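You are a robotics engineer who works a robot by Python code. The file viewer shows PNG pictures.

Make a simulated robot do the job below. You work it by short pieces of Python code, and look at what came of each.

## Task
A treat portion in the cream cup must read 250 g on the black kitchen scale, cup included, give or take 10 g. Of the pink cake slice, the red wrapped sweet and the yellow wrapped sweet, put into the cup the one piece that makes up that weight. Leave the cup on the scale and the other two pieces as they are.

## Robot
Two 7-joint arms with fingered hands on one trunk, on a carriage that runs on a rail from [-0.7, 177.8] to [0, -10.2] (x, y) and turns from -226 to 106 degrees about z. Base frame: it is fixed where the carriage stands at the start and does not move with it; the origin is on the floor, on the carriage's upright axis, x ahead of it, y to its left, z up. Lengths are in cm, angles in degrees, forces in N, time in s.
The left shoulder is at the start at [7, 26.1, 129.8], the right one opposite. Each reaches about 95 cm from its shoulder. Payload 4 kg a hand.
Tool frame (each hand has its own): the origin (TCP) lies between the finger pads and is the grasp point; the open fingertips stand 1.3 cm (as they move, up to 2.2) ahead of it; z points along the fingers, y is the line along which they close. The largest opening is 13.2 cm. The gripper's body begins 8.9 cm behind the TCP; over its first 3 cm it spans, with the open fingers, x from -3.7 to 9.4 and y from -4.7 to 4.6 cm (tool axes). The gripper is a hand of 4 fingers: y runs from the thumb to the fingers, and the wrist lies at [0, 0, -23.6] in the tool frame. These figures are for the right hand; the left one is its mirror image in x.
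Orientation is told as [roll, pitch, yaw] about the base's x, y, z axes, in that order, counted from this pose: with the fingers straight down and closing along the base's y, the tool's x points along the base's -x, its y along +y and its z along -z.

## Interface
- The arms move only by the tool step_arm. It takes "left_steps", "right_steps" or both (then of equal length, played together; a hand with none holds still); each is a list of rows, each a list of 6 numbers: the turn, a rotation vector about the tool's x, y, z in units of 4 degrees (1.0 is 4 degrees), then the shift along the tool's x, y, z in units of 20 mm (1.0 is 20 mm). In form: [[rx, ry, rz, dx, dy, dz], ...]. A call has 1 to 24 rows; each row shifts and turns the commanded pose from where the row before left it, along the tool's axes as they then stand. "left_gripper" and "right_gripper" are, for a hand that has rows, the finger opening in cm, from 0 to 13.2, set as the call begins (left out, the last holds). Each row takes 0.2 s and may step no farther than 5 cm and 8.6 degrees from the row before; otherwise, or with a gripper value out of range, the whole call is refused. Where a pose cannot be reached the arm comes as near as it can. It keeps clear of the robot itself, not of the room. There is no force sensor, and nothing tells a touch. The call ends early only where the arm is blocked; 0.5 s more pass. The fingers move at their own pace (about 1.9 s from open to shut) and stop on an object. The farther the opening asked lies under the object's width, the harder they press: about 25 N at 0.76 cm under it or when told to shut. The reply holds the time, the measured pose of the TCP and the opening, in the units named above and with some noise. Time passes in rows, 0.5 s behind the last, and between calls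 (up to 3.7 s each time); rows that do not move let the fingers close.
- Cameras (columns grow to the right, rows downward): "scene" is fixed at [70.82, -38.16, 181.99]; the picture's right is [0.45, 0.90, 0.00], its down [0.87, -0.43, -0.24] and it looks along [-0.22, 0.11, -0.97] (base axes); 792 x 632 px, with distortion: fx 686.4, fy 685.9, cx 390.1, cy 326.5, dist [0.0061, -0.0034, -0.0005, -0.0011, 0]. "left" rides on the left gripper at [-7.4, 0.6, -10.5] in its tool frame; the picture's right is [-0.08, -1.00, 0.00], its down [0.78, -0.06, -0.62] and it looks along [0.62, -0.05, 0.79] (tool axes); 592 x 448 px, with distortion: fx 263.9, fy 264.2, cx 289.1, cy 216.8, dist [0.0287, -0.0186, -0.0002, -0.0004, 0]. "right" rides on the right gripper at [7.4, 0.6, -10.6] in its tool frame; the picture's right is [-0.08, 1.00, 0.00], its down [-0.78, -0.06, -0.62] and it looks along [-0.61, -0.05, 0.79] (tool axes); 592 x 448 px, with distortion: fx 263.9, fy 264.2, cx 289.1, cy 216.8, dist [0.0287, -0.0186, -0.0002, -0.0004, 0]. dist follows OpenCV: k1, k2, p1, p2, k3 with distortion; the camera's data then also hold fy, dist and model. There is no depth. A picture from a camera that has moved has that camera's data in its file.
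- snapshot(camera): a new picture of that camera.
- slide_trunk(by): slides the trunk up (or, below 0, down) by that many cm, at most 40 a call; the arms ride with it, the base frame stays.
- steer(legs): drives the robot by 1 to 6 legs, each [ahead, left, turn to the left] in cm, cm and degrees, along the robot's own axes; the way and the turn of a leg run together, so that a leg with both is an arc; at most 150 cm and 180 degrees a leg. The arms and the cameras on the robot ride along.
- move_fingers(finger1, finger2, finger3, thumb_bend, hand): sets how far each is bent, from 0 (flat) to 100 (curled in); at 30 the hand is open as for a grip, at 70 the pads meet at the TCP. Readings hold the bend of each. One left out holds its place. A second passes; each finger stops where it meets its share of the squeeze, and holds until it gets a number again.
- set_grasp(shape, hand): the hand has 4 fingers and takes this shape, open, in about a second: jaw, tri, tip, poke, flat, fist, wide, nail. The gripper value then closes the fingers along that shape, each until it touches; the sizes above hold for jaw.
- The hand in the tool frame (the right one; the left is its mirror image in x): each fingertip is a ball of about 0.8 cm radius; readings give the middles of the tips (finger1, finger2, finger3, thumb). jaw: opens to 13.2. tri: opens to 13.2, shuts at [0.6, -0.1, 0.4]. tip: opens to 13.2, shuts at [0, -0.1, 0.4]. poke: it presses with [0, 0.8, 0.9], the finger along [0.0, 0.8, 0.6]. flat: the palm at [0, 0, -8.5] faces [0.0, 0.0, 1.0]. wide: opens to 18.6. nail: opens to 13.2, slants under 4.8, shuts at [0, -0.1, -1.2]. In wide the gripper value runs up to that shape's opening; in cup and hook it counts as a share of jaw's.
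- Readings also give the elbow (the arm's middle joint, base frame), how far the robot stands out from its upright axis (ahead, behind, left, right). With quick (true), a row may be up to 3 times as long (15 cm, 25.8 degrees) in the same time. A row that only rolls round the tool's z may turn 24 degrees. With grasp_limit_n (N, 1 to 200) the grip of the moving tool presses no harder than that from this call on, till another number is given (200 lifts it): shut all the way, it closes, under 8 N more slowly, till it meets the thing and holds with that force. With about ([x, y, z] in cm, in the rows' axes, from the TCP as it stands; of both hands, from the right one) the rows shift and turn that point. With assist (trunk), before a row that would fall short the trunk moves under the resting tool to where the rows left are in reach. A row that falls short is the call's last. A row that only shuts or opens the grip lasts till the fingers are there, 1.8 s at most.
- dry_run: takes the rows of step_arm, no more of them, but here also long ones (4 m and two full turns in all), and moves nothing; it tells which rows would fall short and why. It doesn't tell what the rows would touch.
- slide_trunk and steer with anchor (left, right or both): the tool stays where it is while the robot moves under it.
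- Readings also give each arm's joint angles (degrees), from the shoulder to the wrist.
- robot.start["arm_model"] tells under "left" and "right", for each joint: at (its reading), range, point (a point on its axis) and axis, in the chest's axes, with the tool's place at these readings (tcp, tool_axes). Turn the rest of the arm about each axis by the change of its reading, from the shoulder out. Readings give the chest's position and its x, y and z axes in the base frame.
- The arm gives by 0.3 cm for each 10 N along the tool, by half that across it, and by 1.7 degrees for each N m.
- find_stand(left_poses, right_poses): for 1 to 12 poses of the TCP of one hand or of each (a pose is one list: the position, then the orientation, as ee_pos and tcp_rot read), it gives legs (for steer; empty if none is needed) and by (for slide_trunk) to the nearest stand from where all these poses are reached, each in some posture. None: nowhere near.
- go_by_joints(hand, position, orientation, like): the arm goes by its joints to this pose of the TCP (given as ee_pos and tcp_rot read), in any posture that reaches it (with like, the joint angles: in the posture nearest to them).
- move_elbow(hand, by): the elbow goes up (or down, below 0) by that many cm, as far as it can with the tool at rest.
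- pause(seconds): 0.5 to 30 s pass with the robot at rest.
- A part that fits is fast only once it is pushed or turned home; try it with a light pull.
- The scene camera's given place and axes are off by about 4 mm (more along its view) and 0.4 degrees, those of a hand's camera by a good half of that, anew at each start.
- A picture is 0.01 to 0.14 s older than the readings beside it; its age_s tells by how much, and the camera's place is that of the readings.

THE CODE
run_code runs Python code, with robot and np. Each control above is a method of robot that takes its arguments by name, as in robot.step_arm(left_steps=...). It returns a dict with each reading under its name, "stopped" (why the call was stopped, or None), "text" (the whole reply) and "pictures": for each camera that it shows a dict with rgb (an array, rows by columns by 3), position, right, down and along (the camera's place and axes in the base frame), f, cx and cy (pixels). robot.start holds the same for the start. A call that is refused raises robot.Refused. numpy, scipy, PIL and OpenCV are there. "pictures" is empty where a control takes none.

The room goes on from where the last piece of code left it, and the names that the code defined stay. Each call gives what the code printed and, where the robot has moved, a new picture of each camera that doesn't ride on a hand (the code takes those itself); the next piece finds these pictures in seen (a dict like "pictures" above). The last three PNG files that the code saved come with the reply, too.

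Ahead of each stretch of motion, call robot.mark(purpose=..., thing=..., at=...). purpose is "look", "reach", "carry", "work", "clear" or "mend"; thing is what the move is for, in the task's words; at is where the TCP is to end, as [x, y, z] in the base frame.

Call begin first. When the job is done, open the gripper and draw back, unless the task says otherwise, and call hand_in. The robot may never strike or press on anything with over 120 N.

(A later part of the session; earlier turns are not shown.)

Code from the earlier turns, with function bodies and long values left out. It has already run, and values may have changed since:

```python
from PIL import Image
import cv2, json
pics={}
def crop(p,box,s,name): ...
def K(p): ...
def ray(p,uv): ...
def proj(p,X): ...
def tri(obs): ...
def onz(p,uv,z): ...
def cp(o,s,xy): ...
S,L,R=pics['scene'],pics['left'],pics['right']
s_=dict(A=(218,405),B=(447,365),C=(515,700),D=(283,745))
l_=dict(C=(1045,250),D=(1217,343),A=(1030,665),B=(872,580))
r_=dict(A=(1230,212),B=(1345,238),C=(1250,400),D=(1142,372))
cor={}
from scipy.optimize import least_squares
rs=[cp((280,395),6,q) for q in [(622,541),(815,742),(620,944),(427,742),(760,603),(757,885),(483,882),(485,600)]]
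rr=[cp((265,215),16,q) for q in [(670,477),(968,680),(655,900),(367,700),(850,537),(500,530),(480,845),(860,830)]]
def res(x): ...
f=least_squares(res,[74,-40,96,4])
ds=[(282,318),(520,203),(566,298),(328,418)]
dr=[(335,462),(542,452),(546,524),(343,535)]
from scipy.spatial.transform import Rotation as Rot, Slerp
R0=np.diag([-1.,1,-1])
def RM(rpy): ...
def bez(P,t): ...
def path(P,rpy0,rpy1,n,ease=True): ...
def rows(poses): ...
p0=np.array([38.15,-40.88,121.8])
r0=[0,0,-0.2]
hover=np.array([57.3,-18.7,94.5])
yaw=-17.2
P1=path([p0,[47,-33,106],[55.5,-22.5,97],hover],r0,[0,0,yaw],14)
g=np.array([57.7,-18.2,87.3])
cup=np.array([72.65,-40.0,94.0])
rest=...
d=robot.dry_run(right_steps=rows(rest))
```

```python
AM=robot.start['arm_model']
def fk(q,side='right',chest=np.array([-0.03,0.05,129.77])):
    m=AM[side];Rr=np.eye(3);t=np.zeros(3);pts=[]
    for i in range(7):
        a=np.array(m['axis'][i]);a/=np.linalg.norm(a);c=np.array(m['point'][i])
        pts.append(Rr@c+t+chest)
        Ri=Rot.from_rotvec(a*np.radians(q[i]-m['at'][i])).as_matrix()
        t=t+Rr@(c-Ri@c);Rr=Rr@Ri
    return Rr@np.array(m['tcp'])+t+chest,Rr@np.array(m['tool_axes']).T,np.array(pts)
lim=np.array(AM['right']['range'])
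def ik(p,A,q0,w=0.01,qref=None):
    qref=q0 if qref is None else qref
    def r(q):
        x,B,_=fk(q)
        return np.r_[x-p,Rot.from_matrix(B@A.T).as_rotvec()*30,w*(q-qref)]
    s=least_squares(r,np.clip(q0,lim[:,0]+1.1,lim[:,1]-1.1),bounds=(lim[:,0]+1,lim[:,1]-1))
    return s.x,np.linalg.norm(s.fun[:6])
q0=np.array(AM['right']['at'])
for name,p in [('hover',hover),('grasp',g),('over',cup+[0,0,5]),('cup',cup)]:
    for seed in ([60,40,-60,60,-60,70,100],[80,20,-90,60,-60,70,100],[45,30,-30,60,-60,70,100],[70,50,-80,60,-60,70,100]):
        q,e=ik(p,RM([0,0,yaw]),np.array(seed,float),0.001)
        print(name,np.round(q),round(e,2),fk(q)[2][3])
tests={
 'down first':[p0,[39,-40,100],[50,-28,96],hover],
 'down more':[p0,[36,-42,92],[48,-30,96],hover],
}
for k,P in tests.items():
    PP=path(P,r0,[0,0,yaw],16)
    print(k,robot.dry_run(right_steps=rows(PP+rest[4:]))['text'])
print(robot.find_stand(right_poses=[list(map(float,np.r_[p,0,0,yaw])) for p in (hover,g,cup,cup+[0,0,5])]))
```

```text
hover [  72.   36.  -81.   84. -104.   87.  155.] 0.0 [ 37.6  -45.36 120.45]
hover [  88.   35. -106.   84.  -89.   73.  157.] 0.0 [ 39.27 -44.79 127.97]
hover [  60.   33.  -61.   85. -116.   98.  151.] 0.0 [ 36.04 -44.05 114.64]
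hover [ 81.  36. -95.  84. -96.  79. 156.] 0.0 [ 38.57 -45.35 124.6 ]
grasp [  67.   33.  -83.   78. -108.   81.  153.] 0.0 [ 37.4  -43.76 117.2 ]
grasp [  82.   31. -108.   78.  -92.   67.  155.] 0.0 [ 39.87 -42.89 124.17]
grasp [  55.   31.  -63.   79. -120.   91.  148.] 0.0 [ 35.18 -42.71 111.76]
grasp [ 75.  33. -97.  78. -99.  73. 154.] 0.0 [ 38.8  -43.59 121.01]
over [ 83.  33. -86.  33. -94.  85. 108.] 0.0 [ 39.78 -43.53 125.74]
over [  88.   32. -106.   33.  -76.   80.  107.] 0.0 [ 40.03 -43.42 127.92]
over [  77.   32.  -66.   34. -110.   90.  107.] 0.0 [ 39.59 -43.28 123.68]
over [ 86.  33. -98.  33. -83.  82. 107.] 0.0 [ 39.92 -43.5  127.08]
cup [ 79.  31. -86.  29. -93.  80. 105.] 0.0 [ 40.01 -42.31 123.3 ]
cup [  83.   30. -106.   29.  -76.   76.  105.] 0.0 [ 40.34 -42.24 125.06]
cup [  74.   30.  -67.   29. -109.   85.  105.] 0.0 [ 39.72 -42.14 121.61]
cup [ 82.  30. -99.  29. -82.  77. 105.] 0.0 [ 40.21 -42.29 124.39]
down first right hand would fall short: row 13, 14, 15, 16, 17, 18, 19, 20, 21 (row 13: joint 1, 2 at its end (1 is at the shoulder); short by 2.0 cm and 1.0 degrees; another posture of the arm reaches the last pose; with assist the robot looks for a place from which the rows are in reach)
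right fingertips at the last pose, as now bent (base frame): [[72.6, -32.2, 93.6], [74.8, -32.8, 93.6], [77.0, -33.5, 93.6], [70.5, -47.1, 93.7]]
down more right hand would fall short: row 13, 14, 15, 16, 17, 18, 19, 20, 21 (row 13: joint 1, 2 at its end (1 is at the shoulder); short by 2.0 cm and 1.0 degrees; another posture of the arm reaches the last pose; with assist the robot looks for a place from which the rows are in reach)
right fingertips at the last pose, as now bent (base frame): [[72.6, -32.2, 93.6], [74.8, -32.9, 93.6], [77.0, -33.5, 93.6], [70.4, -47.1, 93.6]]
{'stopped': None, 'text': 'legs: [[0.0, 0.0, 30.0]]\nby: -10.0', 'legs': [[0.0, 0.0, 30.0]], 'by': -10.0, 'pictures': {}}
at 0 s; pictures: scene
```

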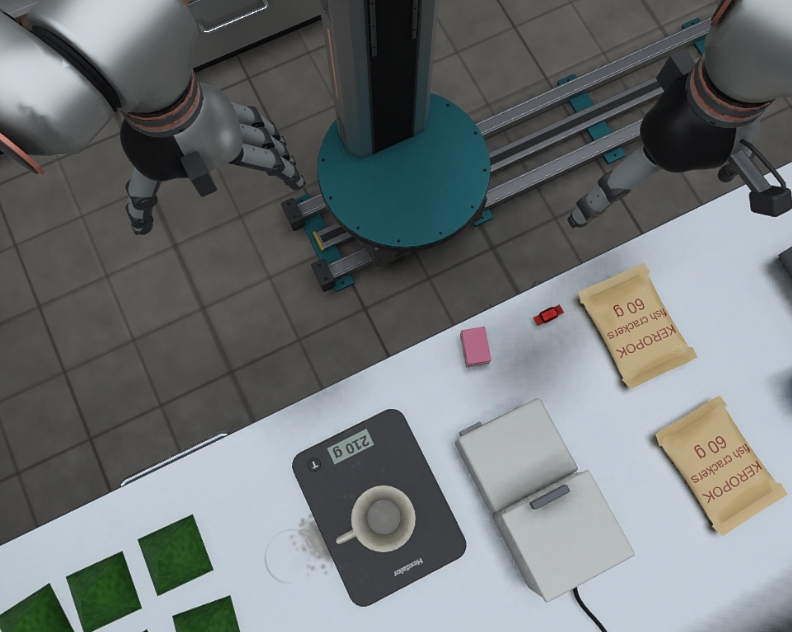

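```python
for tgt in (hover,np.array([56.5,-21.0,98.])):
  for seed in ([60,33,-61,85,-116,98,151],[72,36,-81,84,-104,87,155],[88,35,-106,84,-89,73,157]):
    q1,e=ik(tgt,RM([0,0,yaw]),np.array(seed,float),0.001)
    print('target',tgt,np.round(q1))
    for t in np.linspace(0,1,9):
        x,B,pts=fk(q0+(q1-q0)*t)
        print('  ',round(t,2),x,'z',B[:,2],'wrist',pts[5],'elbow',pts[3])
```

```text
target [ 57.3 -18.7  94.5] [  60.   33.  -61.   85. -116.   98.  151.]
   0.0 [ 38.09 -40.8  121.83] z [ 0.  0. -1.] wrist [ 38.05 -40.81 145.46] elbow [ 10.56 -59.54 146.01]
   0.12 [ 39.38 -44.84 118.38] z [ 0.04  0.07 -1.  ] wrist [ 38.44 -46.59 141.93] elbow [  9.09 -62.04 139.69]
   0.25 [ 40.9  -46.74 113.61] z [ 0.05  0.14 -0.99] wrist [ 39.66 -50.12 136.96] elbow [  9.38 -63.22 133.03]
   0.38 [ 42.97 -46.17 108.24] z [ 0.04  0.2  -0.98] wrist [ 41.99 -50.94 131.36] elbow [ 11.43 -63.04 126.65]
   0.5 [ 45.64 -43.22 103.11] z [ 0.01  0.24 -0.97] wrist [ 45.34 -48.87 126.06] elbow [ 15.04 -61.52 121.11]
   0.62 [ 48.67 -38.31  98.9 ] z [-0.02  0.24 -0.97] wrist [ 49.24 -44.07 121.81] elbow [ 19.84 -58.72 116.92]
   0.75 [ 51.75 -32.1   96.  ] z [-0.05  0.21 -0.98] wrist [ 52.99 -36.96 119.1 ] elbow [ 25.33 -54.76 114.39]
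   0.88 [ 54.65 -25.34  94.55] z [-0.05  0.12 -0.99] wrist [ 55.85 -28.24 117.97] elbow [ 30.93 -49.82 113.68]
   1.0 [ 57.3 -18.7  94.5] z [ 0.  0. -1.] wrist [ 57.3  -18.7  118.13] elbow [ 36.07 -44.09 114.74]
target [ 57.3 -18.7  94.5] [  72.   36.  -81.   84. -104.   87.  155.]
   0.0 [ 38.09 -40.8  121.83] z [ 0.  0. -1.] wrist [ 38.05 -40.81 145.46] elbow [ 10.56 -59.54 146.01]
   0.12 [ 39.34 -44.56 118.25] z [ 0.04  0.1  -0.99] wrist [ 38.4  -46.97 141.74] elbow [  8.81 -62.02 139.83]
   0.25 [ 40.94 -45.93 113.34] z [ 0.05  0.2  -0.98] wrist [ 39.67 -50.56 136.48] elbow [  9.11 -63.21 133.32]
   0.38 [ 43.18 -44.62 107.95] z [ 0.04  0.27 -0.96] wrist [ 42.19 -51.08 130.66] elbow [ 11.42 -63.09 127.22]
   0.5 [ 45.97 -40.91 102.97] z [ 0.01  0.32 -0.95] wrist [ 45.78 -48.47 125.36] elbow [ 15.47 -61.67 122.21]
   0.62 [ 48.95 -35.48  99.01] z [-0.04  0.32 -0.95] wrist [ 49.79 -43.09 121.36] elbow [ 20.77 -59.04 118.83]
   0.75 [ 51.81 -29.32  96.29] z [-0.07  0.27 -0.96] wrist [ 53.41 -35.68 118.99] elbow [ 26.68 -55.32 117.41]
   0.88 [ 54.49 -23.46  94.8 ] z [-0.06  0.16 -0.99] wrist [ 56.   -27.21 118.08] elbow [ 32.52 -50.7  118.03]
   1.0 [ 57.3 -18.7  94.5] z [ 0.  0. -1.] wrist [ 57.3  -18.7  118.13] elbow [ 37.62 -45.36 120.53]
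target [ 57.3 -18.7  94.5] [  88.   35. -106.   84.  -90.   73.  157.]
   0.0 [ 38.09 -40.8  121.83] z [ 0.  0. -1.] wrist [ 38.05 -40.81 145.46] elbow [ 10.56 -59.54 146.01]
   0.12 [ 39.33 -44.06 117.92] z [ 0.04  0.15 -0.99] wrist [ 38.34 -47.5  141.28] elbow [  8.5  -62.08 139.64]
   0.25 [ 41.15 -44.43 112.72] z [ 0.06  0.28 -0.96] wrist [ 39.75 -51.   135.37] elbow [  8.95 -63.26 132.95]
   0.38 [ 43.71 -41.76 107.29] z [ 0.04  0.38 -0.92] wrist [ 42.65 -50.79 129.1 ] elbow [ 11.83 -63.02 126.95]
   0.5 [ 46.62 -36.66 102.57] z [ 0.    0.44 -0.9 ] wrist [ 46.6  -47.05 123.8 ] elbow [ 16.67 -61.43 122.53]
   0.62 [ 49.34 -30.34  98.98] z [-0.06  0.44 -0.9 ] wrist [ 50.65 -40.62 120.21] elbow [ 22.73 -58.61 120.31]
   0.75 [ 51.65 -24.34  96.44] z [-0.1   0.36 -0.93] wrist [ 53.92 -32.81 118.38] elbow [ 29.09 -54.75 120.57]
   0.88 [ 54.   -20.14  94.83] z [-0.09  0.21 -0.97] wrist [ 56.03 -25.07 117.85] elbow [ 34.86 -50.08 123.22]
   1.0 [ 57.3 -18.7  94.5] z [ 0.  0. -1.] wrist [ 57.3  -18.7  118.13] elbow [ 39.25 -44.81 127.89]
target [ 56.5 -21.   98. ] [  62.   37.  -59.   89. -113.  101.  151.]
   0.0 [ 38.09 -40.8  121.83] z [ 0.  0. -1.] wrist [ 38.05 -40.81 145.46] elbow [ 10.56 -59.54 146.01]
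   0.12 [ 39.07 -44.63 118.73] z [ 0.04  0.07 -1.  ] wrist [ 38.23 -46.25 142.28] elbow [  9.02 -61.96 140.  ]
   0.25 [ 40.35 -46.44 114.44] z [ 0.05  0.13 -0.99] wrist [ 39.25 -49.61 137.83] elbow [  9.21 -63.17 133.65]
   0.38 [ 42.25 -45.98 109.66] z [ 0.04  0.19 -0.98] wrist [ 41.37 -50.48 132.84] elbow [ 11.13 -63.15 127.56]
   0.5 [ 44.78 -43.36 105.12] z [ 0.01  0.23 -0.97] wrist [ 44.51 -48.71 128.13] elbow [ 14.6  -61.88 122.27]
   0.62 [ 47.75 -38.95 101.44] z [-0.02  0.23 -0.97] wrist [ 48.24 -44.42 124.42] elbow [ 19.27 -59.43 118.26]
   0.75 [ 50.83 -33.33  98.97] z [-0.05  0.2  -0.98] wrist [ 51.92 -37.98 122.11] elbow [ 24.67 -55.9  115.85]
   0.88 [ 53.78 -27.15  97.83] z [-0.05  0.12 -0.99] wrist [ 54.85 -29.94 121.27] elbow [ 30.24 -51.43 115.2 ]
   1.0 [ 56.5 -21.   98. ] z [ 0.  0. -1.] wrist [ 56.5  -21.   121.63] elbow [ 35.44 -46.18 116.28]
target [ 56.5 -21.   98. ] [  75.   40.  -80.   88. -102.   90.  154.]
   0.0 [ 38.09 -40.8  121.83] z [ 0.  0. -1.] wrist [ 38.05 -40.81 145.46] elbow [ 10.56 -59.54 146.01]
   0.12 [ 39.05 -44.39 118.61] z [ 0.04  0.09 -0.99] wrist [ 38.17 -46.63 142.12] elbow [  8.72 -61.93 140.16]
   0.25 [ 40.41 -45.71 114.21] z [ 0.05  0.18 -0.98] wrist [ 39.23 -50.07 137.4 ] elbow [  8.87 -63.16 133.99]
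   0.38 [ 42.47 -44.57 109.4 ] z [ 0.04  0.26 -0.97] wrist [ 41.52 -50.69 132.21] elbow [ 11.01 -63.19 128.19]
   0.5 [ 45.14 -41.24 105.  ] z [ 0.01  0.3  -0.95] wrist [ 44.89 -48.45 127.5 ] elbow [ 14.87 -62.05 123.43]
   0.62 [ 48.08 -36.34 101.53] z [-0.03  0.31 -0.95] wrist [ 48.75 -43.63 124.  ] elbow [ 19.98 -59.79 120.25]
   0.75 [ 50.96 -30.75  99.23] z [-0.06  0.26 -0.96] wrist [ 52.34 -36.87 122.01] elbow [ 25.75 -56.52 118.96]
   0.88 [ 53.7  -25.38  98.06] z [-0.06  0.15 -0.99] wrist [ 55.02 -29.02 121.37] elbow [ 31.5  -52.4  119.67]
   1.0 [ 56.5 -21.   98. ] z [ 0.  0. -1.] wrist [ 56.5  -21.   121.63] elbow [ 36.59 -47.59 122.24]
target [ 56.5 -21.   98. ] [  92.   39. -105.   88.  -88.   76.  156.]
   0.0 [ 38.09 -40.8  121.83] z [ 0.  0. -1.] wrist [ 38.05 -40.81 145.46] elbow [ 10.56 -59.54 146.01]
   0.12 [ 39.05 -43.95 118.3 ] z [ 0.04  0.14 -0.99] wrist [ 38.09 -47.17 141.69] elbow [  8.37 -61.99 139.99]
   0.25 [ 40.64 -44.34 113.6 ] z [ 0.06  0.26 -0.96] wrist [ 39.27 -50.56 136.36] elbow [  8.64 -63.2  133.65]
   0.38 [ 43.03 -41.93 108.75] z [ 0.05  0.36 -0.93] wrist [ 41.93 -50.53 130.73] elbow [ 11.31 -63.15 127.96]
   0.5 [ 45.85 -37.28 104.58] z [ 0.01  0.42 -0.91] wrist [ 45.68 -47.24 126.01] elbow [ 15.93 -61.86 123.79]
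   0.62 [ 48.59 -31.51 101.46] z [-0.04  0.42 -0.91] wrist [ 49.63 -41.42 122.89] elbow [ 21.76 -59.45 121.77]
   0.75 [ 50.99 -26.03  99.34] z [-0.08  0.35 -0.93] wrist [ 52.92 -34.23 121.42] elbow [ 27.92 -56.08 122.18]
   0.88 [ 53.38 -22.21  98.08] z [-0.07  0.2  -0.98] wrist [ 55.14 -27.01 121.15] elbow [ 33.52 -51.93 124.97]
   1.0 [ 56.5 -21.   98. ] z [-0.  0. -1.] wrist [ 56.5  -21.   121.63] elbow [ 37.79 -47.21 129.75]
at 0 s; pictures: none, as the robot has not moved
```

```python
hover=np.array([57.2,-19.0,95.0])
robot.mark(purpose='reach',thing='pink cake slice',at=[57.7,-18.2,87.3])
r=robot.set_grasp(shape='tip',hand='right')
print(r['right_fingertips'],r['right_bend'],r['right_gripper_width'])
r=robot.go_by_joints(hand='right',position=[float(v) for v in hover],orientation=[0,0,yaw],like=[72,36,-81,84,-104,87,155])
print(r['text'])
R1=robot.snapshot(camera='right')['pictures']['right']
L1=robot.snapshot(camera='left')['pictures']['left']
crop(R1,(0,0,592,448),2,'a.png');crop(L1,(0,0,592,448),2,'b.png')
```

```text
[[2.25, 10.01, -1.0], [0.0, 7.39, 0.45], [-2.19, 9.98, -1.01], [-0.07, -7.57, 0.35]] [4.0, 30.0, 4.0, 25.0] 13.22
time: 4.0
left_ee_pos: [55.71, -3.09, 121.91]
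left_tcp_rot: [0.0, 0.0, -0.1]
left_gripper_width: 13.17
left_shape: jaw
left_bend: [30.0, 30.0, 30.0, 30.0]
left_fingertips: [[-2.34, 7.43, 0.45], [-0.02, 7.35, 0.43], [2.38, 7.49, 0.54], [-0.09, -7.61, 0.31]]
left_joint angles: [106.8, 6.3, -91.0, 66.2, -75.0, 97.4, -29.2]
left_elbow: [42.6, 26.98, 140.55]
right_ee_pos: [57.21, -19.03, 95.01]
right_tcp_rot: [0.1, -0.1, -17.2]
right_gripper_width: 13.21
right_shape: tip
right_bend: [1.0, 30.0, 1.0, 30.0]
right_fingertips: [[2.27, 10.25, -1.19], [0.0, 7.39, 0.45], [-2.31, 10.35, -1.12], [-0.07, -7.57, 0.35]]
right_joint angles: [72.2, 36.4, -79.8, 85.0, -104.2, 88.1, 154.8]
right_elbow: [37.59, -45.83, 120.44]
trunk travel left (down, up): [-77.5, 16.5]
robot x, y, heading: [0.21, 0.03, -0.1]
stands out: [66.7, 21.9, 198.9, 53.4]
chest position: [-0.08, -0.01, 129.73]
chest axes: [[1.0, 0.0, 0.0], [0.0, 1.0, 0.0002], [0.0, -0.0002, 1.0]]
at 4 s; pictures: scene, a.png, b.png
```

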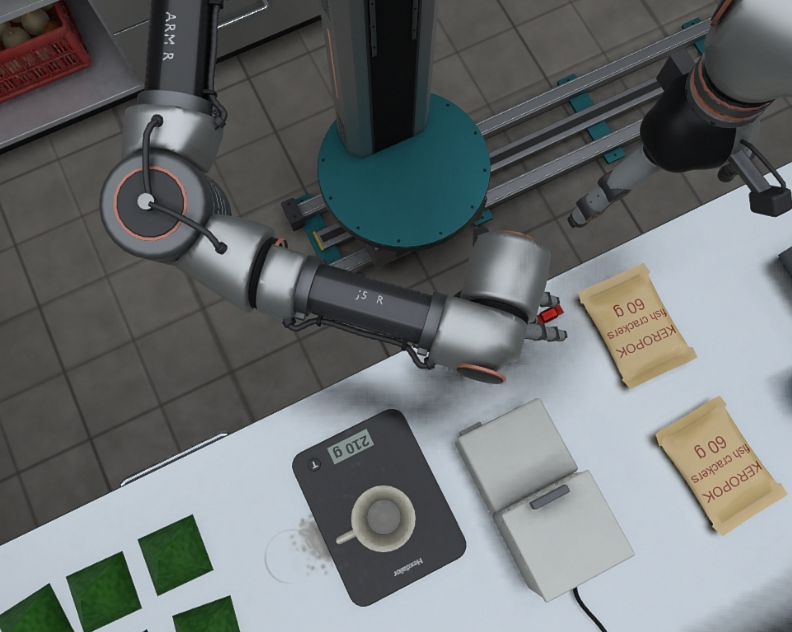

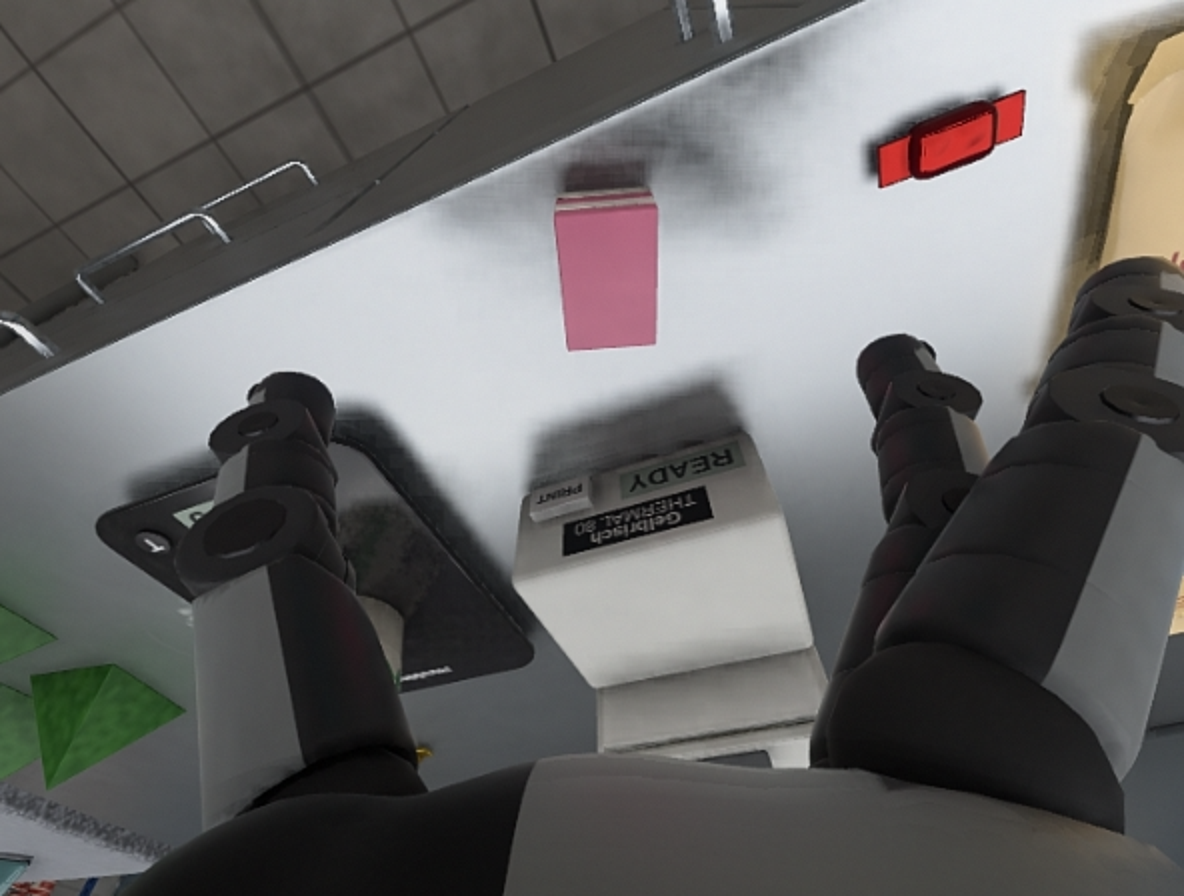

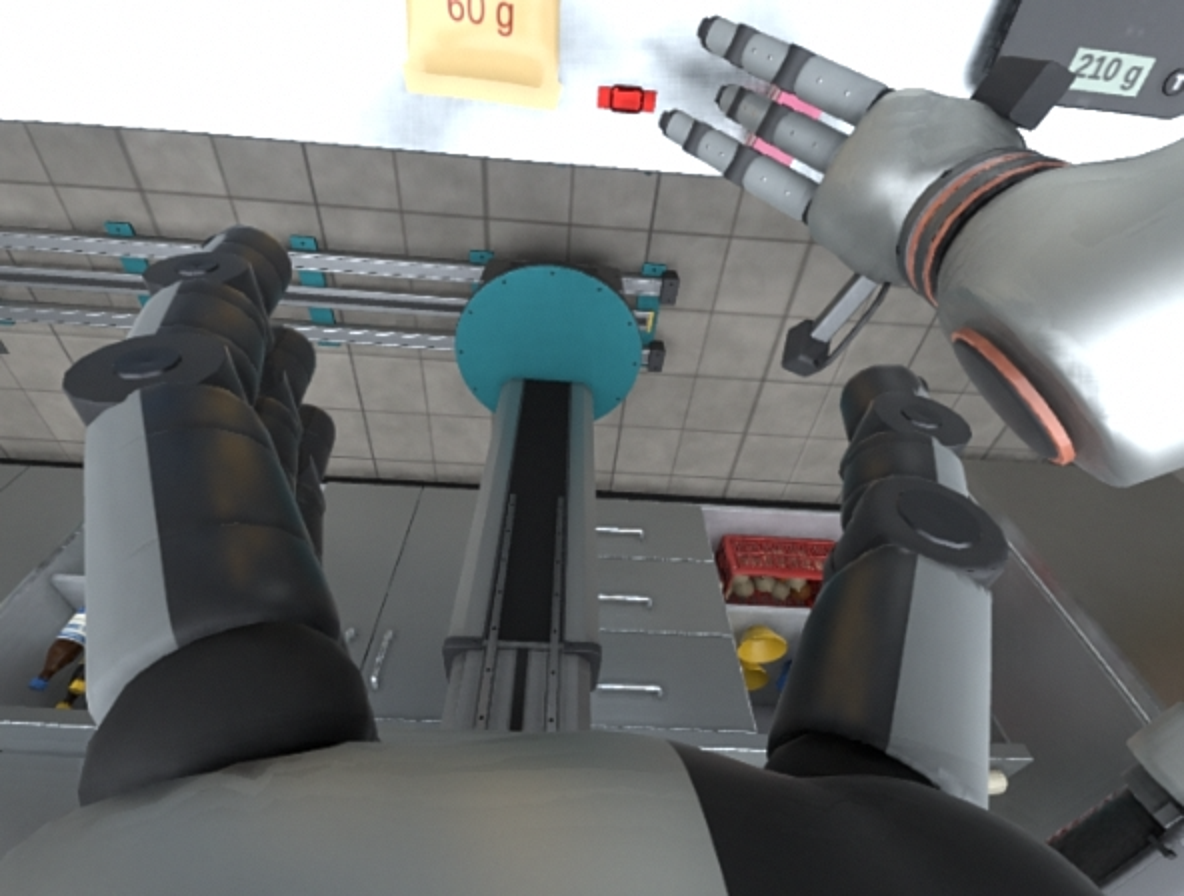

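```python
crop(R1,(260,80,350,190),12,'a.png')
crop(R1,(420,30,530,110),10,'b.png')
crop(R1,(240,200,420,390),7,'c.png')
print({k:v for k,v in R1.items() if k!='rgb'})
print(proj(R1,np.array([cor[k] for k in 'ABCD'])))
```

```text
{'position': array([ 50.34, -16.37, 105.63]), 'right': array([0.37, 0.93, 0.  ]), 'down': array([ 0.73, -0.29,  0.62]), 'along': array([ 0.57, -0.23, -0.79]), 'f': 263.9, 'cx': 289.1, 'cy': 216.8, 'fy': 264.2, 'dist': array([ 0.03, -0.02, -0.  , -0.  ,  0.  ]), 'model': 'radial', 'age_s': 0.036}
[[276.64 110.47]
 [326.99 107.35]
 [327.07 175.95]
 [284.02 177.4 ]]
at 4 s; pictures: a.png, b.png, c.png
```

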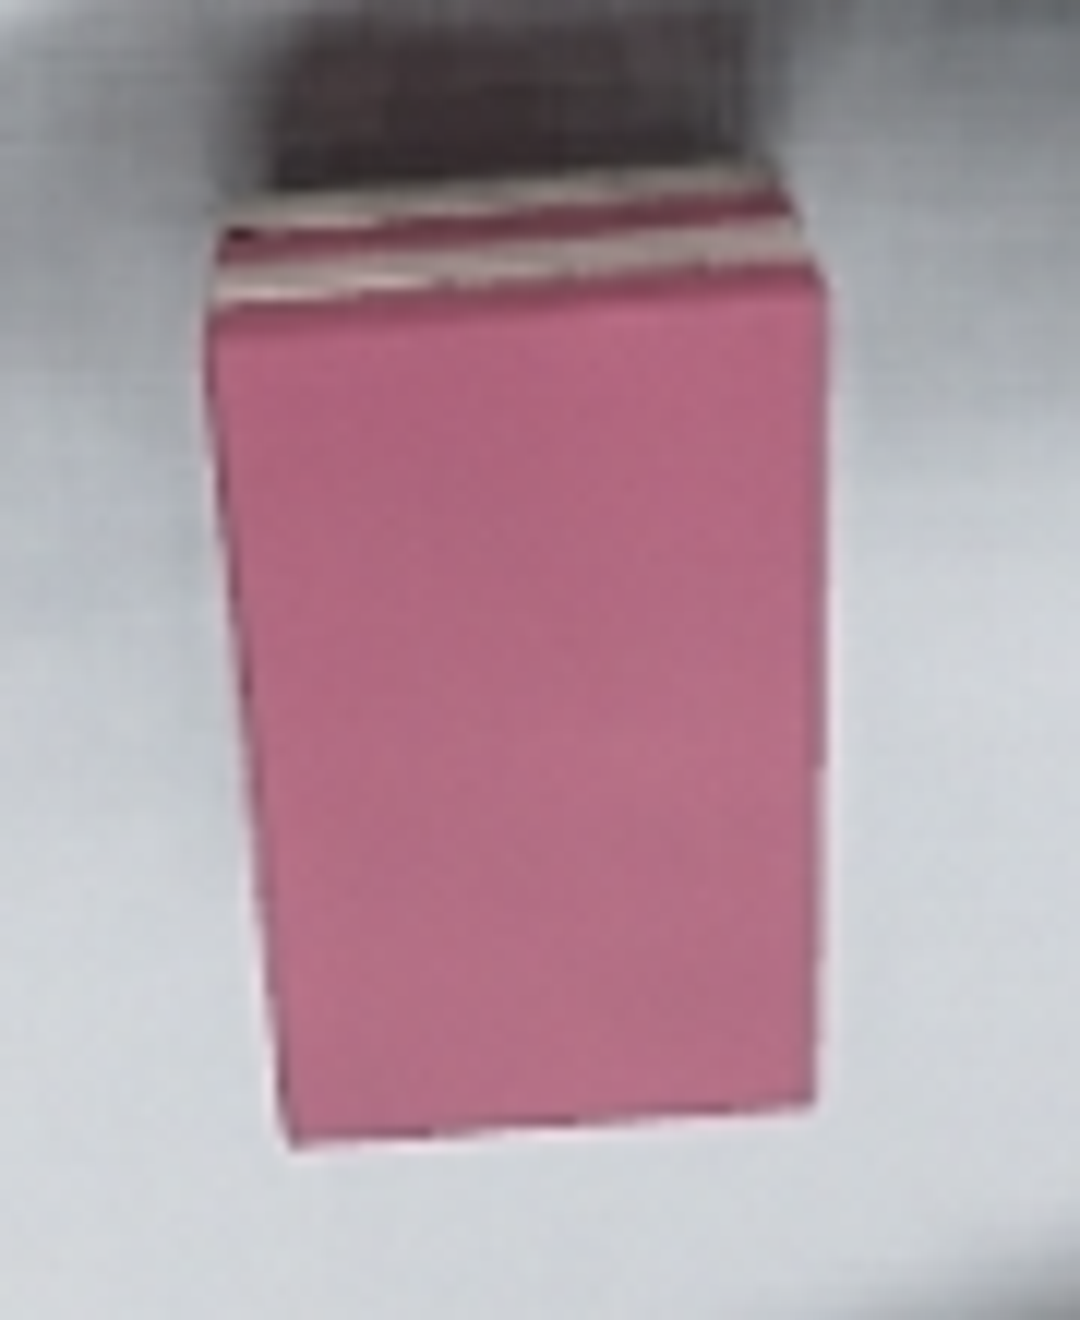

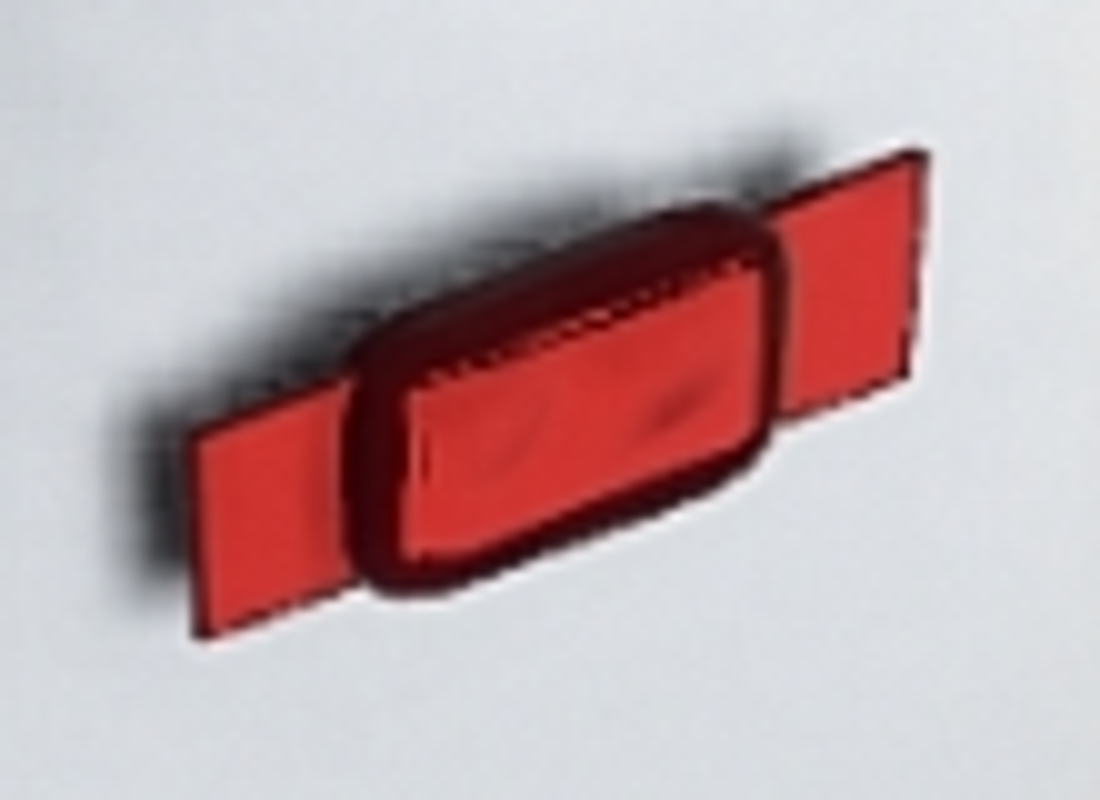

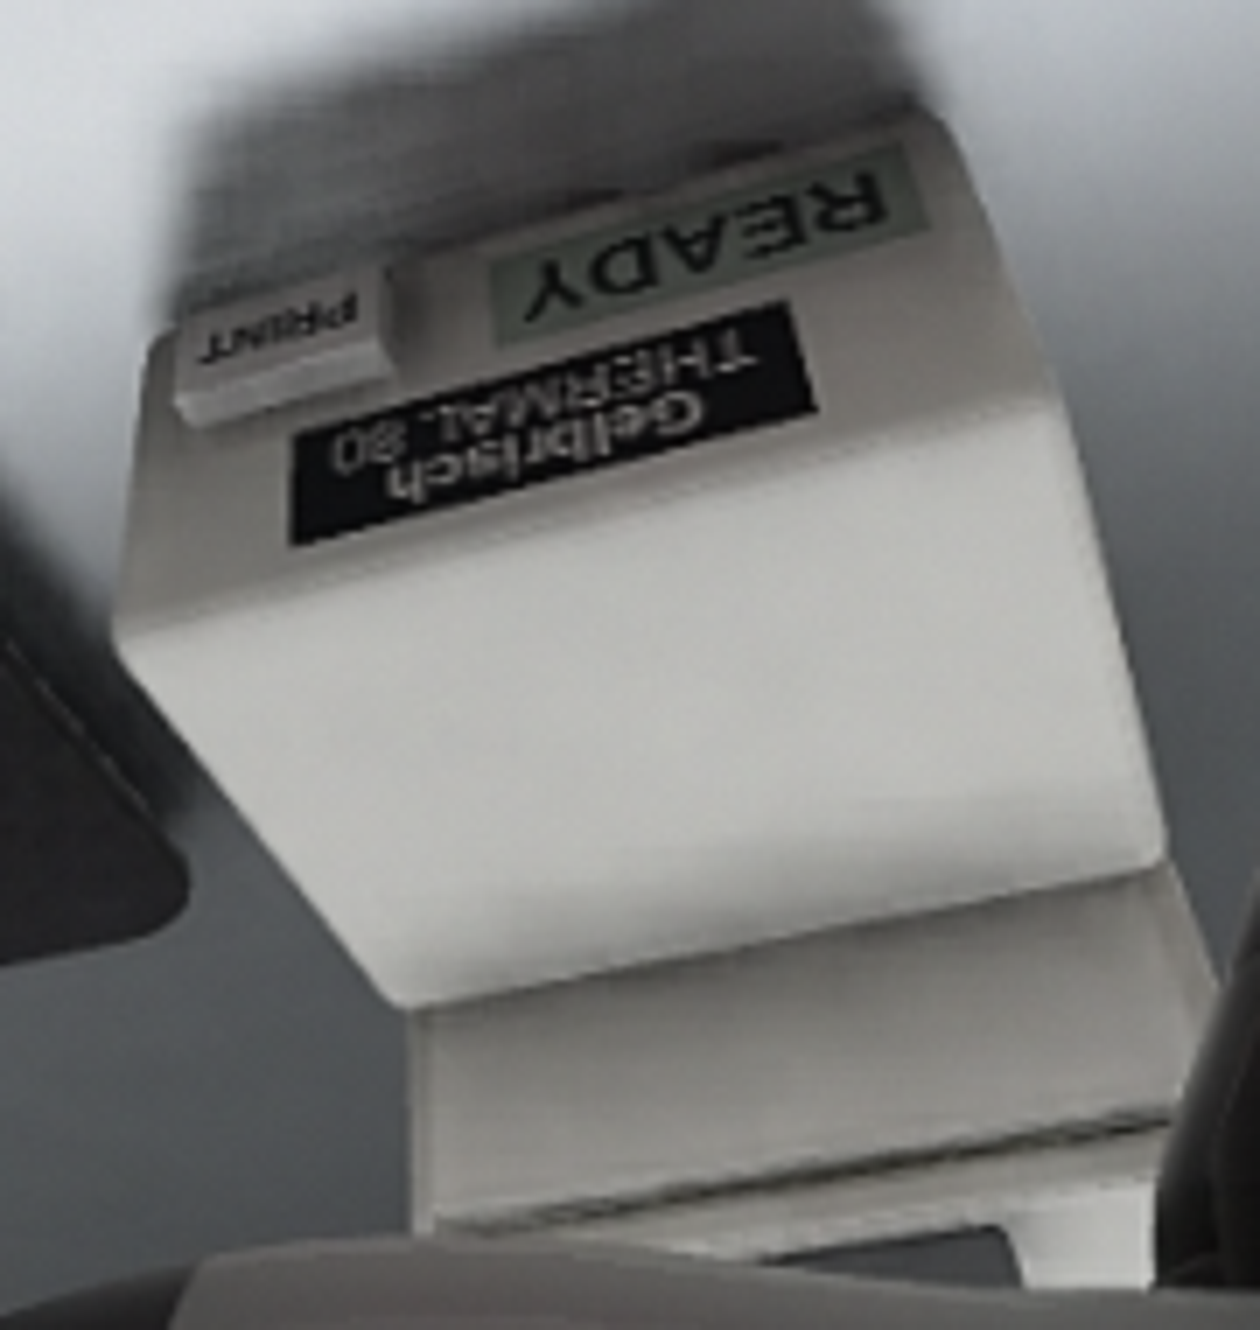

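```python
r1_=dict(A=(207,347),B=(829,297),C=(815,1104),D=(288,1147))
obs={}
for k in 'ABCD':
    obs[k]=[('S',cp((440,290),10,s_[k])),('L',cp((280,10),9,l_[k])),('R',cp((240,130),7,r_[k])),('R1',cp((260,80),12,r1_[k]))]
# red wrapper corners: near-low y, near-high y, far-high y, far-low y
for k,a,b,c in [('w1',(930,277),(422,415),(186,432)),('w2',(1197,141),(165,397),(929,148)),('w3',(1241,226),(173,296),(909,378)),('w4',(978,360),(438,322),(197,641))]:
    obs[k]=[('S',cp((440,290),10,a)),('L',cp((280,10),9,b)),('R1',cp((420,30),10,c))]
dl=[(1139/2-.5,97/2-.5),(1061/2-.5,86/2-.5),(1079/2-.5,47/2-.5),(1157/2-.5,59/2-.5)]
for i in range(4): obs['d%d'%i]=[('S',cp((280,395),6,ds[i])),('R',cp((240,130),7,dr[i])),('L',dl[i])]
for k,a,b in [('p1',(972,631),(292,436)),('p2',(1208,619),(790,299)),('p3',(1226,659),(819,411)),('p4',(988,674),(290,548))]:
    obs[k]=[('R',cp((240,130),7,a)),('R1',cp((240,200),7,b))]
cams={'S':(S,0),'L':(L,1),'R':(R,2),'R1':(R1,2)}
def adj(p,e):
    M=np.array([p['right'],p['down'],p['along']]).T
    M2=M@Rot.from_rotvec(np.radians(e[3:])).as_matrix()
    q=dict(p);q['position']=p['position']+M@e[:3];q['right'],q['down'],q['along']=M2.T
    return q
keys=list(obs)
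X0=np.array([tri([(cams[c][0],u) for c,u in obs[k]])[0] for k in keys])
sig=np.array([[.4,.4,.7,.4,.4,.4],[.22,.22,.35,.22,.22,.22],[.22,.22,.35,.22,.22,.22]])
def rb(x):
    E=x[:18].reshape(3,6);X=x[18:].reshape(-1,3)
    C={c:adj(p,E[i]) for c,(p,i) in cams.items()}
    o=[(E/sig).ravel()]
    for k,Xk in zip(keys,X):
        for c,u in obs[k]: o.append((proj(C[c],Xk)[0]-u)/0.6)
    for a in (0,4,8): o.append((X[a:a+4,2]-X[a:a+4,2].mean())/0.05)
    return np.concatenate(o)
f=least_squares(rb,np.r_[np.zeros(18),X0.ravel()])
E=f.x[:18].reshape(3,6);X=dict(zip(keys,f.x[18:].reshape(-1,3)))
print(E,np.sqrt(np.mean(f.fun[18:]**2)))
for k in keys: print(k,X[k])
cov=np.linalg.inv(f.jac.T@f.jac);print('sd A',np.sqrt(np.diag(cov))[18:21])
cen=np.mean([X[k] for k in 'ABCD'],0);print('centre',cen)
ax=(X['C']-X['B']+X['D']-X['A'])/2;wd=(X['B']-X['A']+X['C']-X['D'])/2
print('len',np.linalg.norm(ax),np.degrees(np.arctan2(ax[1],ax[0])),'wid',np.linalg.norm(wd),np.degrees(np.arctan2(wd[1],wd[0]))-90)
Sa,La,Ra,R1a=adj(S,E[0]),adj(L,E[1]),adj(R,E[2]),adj(R1,E[2])
print('Abot',tri([(Sa,cp((440,290),10,(200,440))),(Ra,cp((240,130),7,(1197,172))),(R1a,cp((260,80),12,(228,203)))]))
for k,u in (('A',(228,203)),('B',(765,155))):
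    zs=np.arange(83,88,.02);d=[np.linalg.norm(proj(R1a,[*X[k][:2],z])[0]-cp((260,80),12,u)) for z in zs];print(k,'bottom z',zs[np.argmin(d)],min(d))
def res(x):
    return [np.linalg.norm(onz(p,u,x[2])[:2]-x[:2])-x[3] for p,us in ((Sa,rs),(Ra,rr)) for u in us]
fr=least_squares(res,[74,-40,96,4]);print('rim',fr.x,np.round(fr.fun,2))
```

```text
[[-0.06  0.12 -0.36 -0.21 -0.11 -0.21]
 [-0.11  0.19  0.35 -0.18 -0.25  0.11]
 [-0.1   0.08  0.27 -0.17 -0.38 -0.05]] 0.45505538401166595
A [ 54.96 -19.27  87.49]
B [ 55.97 -16.09  87.5 ]
C [ 60.65 -17.54  87.5 ]
D [ 59.68 -20.74  87.49]
w1 [57.49 -8.6  85.33]
w2 [57.49 -4.15 85.37]
w3 [58.89 -4.16 85.37]
w4 [58.88 -8.61 85.35]
d0 [ 61.44 -43.53  86.68]
d1 [ 61.49 -37.41  86.66]
d2 [ 63.89 -37.35  86.66]
d3 [ 63.88 -43.45  86.66]
p1 [ 68.06 -24.47  88.1 ]
p2 [ 68.03 -17.47  88.12]
p3 [ 68.27 -17.5   89.83]
p4 [ 68.15 -24.48  89.96]
sd A [0.18 0.17 0.28]
centre [ 57.81 -18.41  87.49]
len 4.91470625839148 -17.25148248855947 wid 3.341862859297461 -17.229627925458686
Abot (array([ 54.91, -19.23,  84.89]), [0.0, 0.0, 0.0])
A bottom z 84.61999999999968 0.15005742507038755
B bottom z 84.4799999999997 0.4561785548249281
rim [ 73.07 -40.44  93.49   3.99] [ 0.07  0.07  0.03  0.02  0.05  0.04 -0.02  0.03  0.12  0.03  0.12  0.04
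 -0.21 -0.09 -0.13 -0.17]
at 4 s; pictures: none, as the robot has not moved
```

```python
cur=hover.copy()
A=RM([0,0,yaw])
g=np.array([57.81,-18.41,87.85])+0.1*A[:,1]
PP=path([cur,[g[0],g[1],92.5],[g[0],g[1],91],g],[0,0,yaw],[0,0,yaw],8)
print(robot.dry_run(right_steps=rows(PP))['text'])
robot.mark(purpose='reach',thing='pink cake slice',at=[float(v) for v in g])
r=robot.step_arm(right_steps=rows(PP),right_gripper=5.5)
cur=g.copy()
def show(r):
    for k in ('stopped','time','right_ee_pos','right_tcp_rot','right_gripper_width','right_bend','right_fingertips','right_joint angles','chest position'): print(k,r[k])
show(r)
R2=robot.snapshot(camera='right')['pictures']['right']
crop(R2,(0,0,592,448),2,'a.png')
print(proj(adj(R2,E[2]),np.array([X[k] for k in 'ABCD']))*2)
```

```text
every row is in reach
right fingertips at the last pose, as now bent (base frame): [[58.7, -7.8, 89.1], [60.0, -11.2, 87.4], [63.1, -9.2, 89.1], [55.6, -25.6, 87.5]]
stopped None
time 6.0
right_ee_pos [57.86, -18.25, 87.68]
right_tcp_rot [0.1, 0.0, -17.2]
right_gripper_width 5.38
right_bend [1.0, 55.0, 1.0, 52.0]
right_fingertips [[2.32, 10.17, -1.08], [0.1, 3.18, 0.57], [-2.29, 10.17, -1.09], [-0.01, -3.92, 0.32]]
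right_joint angles [66.8, 33.1, -81.5, 78.6, -108.1, 81.8, 152.5]
chest position [-0.08, 0.03, 129.74]
[[497.98 297.07]
 [653.01 286.82]
 [651.18 459.63]
 [528.98 466.8 ]]
at 6 s; pictures: scene, a.png
```

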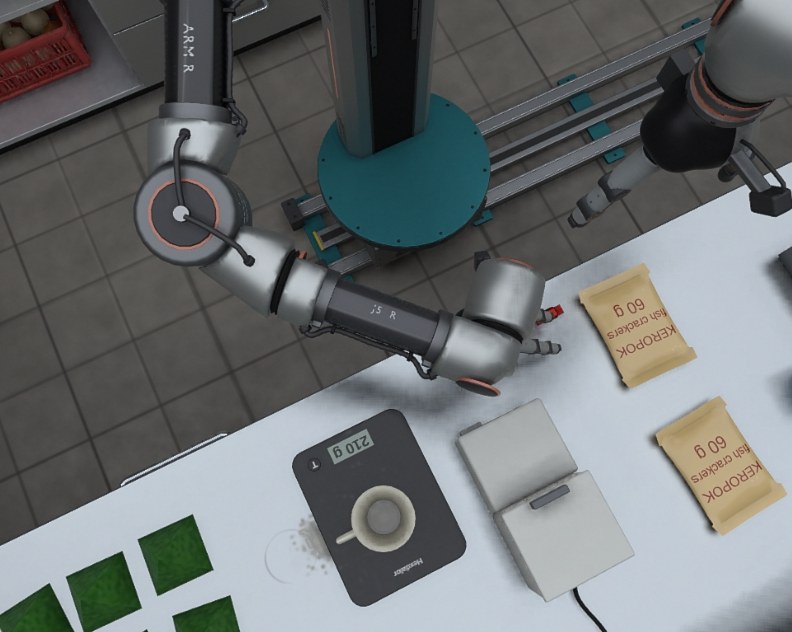

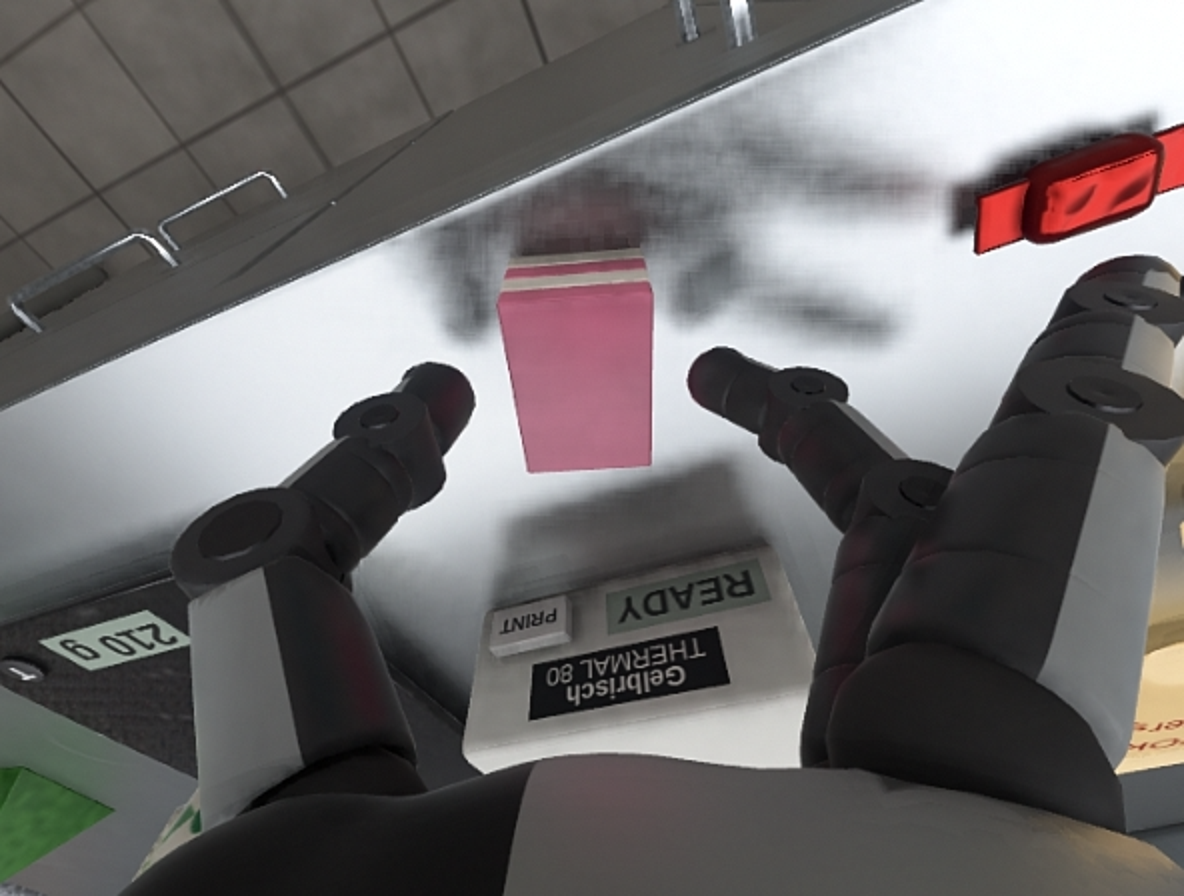

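```python
def tips_base(r):
    A=RM(r['right_tcp_rot']);return np.array(r['right_ee_pos'])+np.array(r['right_fingertips'])@A.T
rr2=robot.snapshot(camera='right');R2=rr2['pictures']['right']
print(rr2.get('right_ee_pos'),R2['position'])
T=tips_base(r);print(T)
R2a=adj(R2,E[2])
im=cv2.resize(R2['rgb'][110:250,190:390].copy(),None,fx=7,fy=7,interpolation=cv2.INTER_CUBIC)
im=(255*(im/255.)**0.7).astype(np.uint8)
def tocrop(uv): return tuple(int(round(v)) for v in ((uv[0]-190+.5)*7,(uv[1]-110+.5)*7))
for t in T[[1,3]]:
    d=(t-R2a['position'])@R2a['along']
    cv2.circle(im,tocrop(proj(R2a,t)[0]),int(0.8/d*264*7),(0,255,0),1)
for k in 'ABCD': cv2.circle(im,tocrop(proj(R2a,X[k])[0]),4,(0,0,255),1)
Image.fromarray(im).save('a.png')
```

```text
None [ 51.01 -15.68  98.47]
[[ 58.65  -7.85  88.78]
 [ 58.71 -15.18  87.12]
 [ 63.05  -9.21  88.79]
 [ 56.71 -22.    87.35]]
at 6 s; pictures: a.png
```

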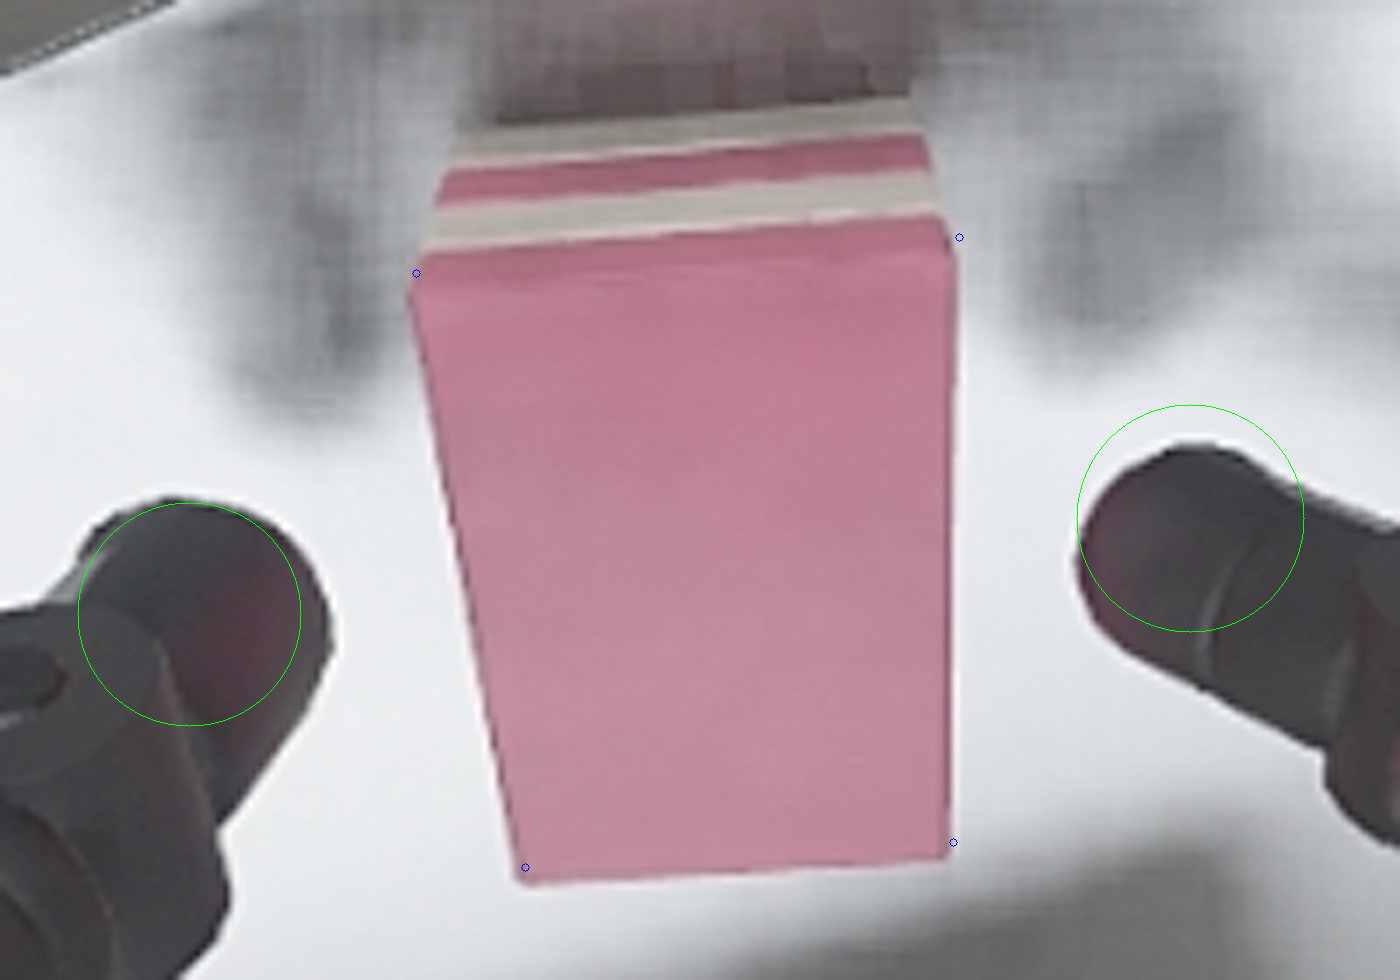

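```python
g2=cur+np.array([0.04,-0.01,-0.75])
robot.mark(purpose='reach',thing='pink cake slice',at=[float(v) for v in g2])
r=robot.step_arm(right_steps=rows(path([cur,g2],[0,0,yaw],[0,0,yaw],2)));cur=g2.copy()
show(r)
r=robot.step_arm(right_steps=[[0]*6],right_gripper=0,grasp_limit_n=5)
show(r)
R3=robot.snapshot(camera='right')['pictures']['right']
crop(R3,(140,80,440,300),4,'a.png')
```

```text
stopped None
time 6.8
right_ee_pos [57.85, -18.26, 86.95]
right_tcp_rot [0.1, 0.0, -17.2]
right_gripper_width 5.48
right_bend [2.0, 54.0, 2.0, 53.0]
right_fingertips [[2.25, 10.1, -1.11], [-0.03, 3.49, 0.45], [-2.37, 10.15, -1.08], [0.01, -3.67, 0.25]]
right_joint angles [66.1, 32.9, -81.7, 77.9, -108.5, 81.0, 152.2]
chest position [-0.08, 0.02, 129.74]
stopped None
time 8.5
right_ee_pos [57.86, -18.26, 86.96]
right_tcp_rot [0.1, 0.0, -17.2]
right_gripper_width 3.01
right_bend [11.0, 62.0, 11.0, 60.0]
right_fingertips [[2.32, 9.45, -0.47], [0.02, 2.22, 0.48], [-2.32, 9.4, -0.53], [0.02, -2.44, 0.27]]
right_joint angles [66.1, 32.9, -81.7, 77.9, -108.5, 81.0, 152.2]
chest position [-0.07, 0.02, 129.74]
at 9 s; pictures: scene, a.png
```

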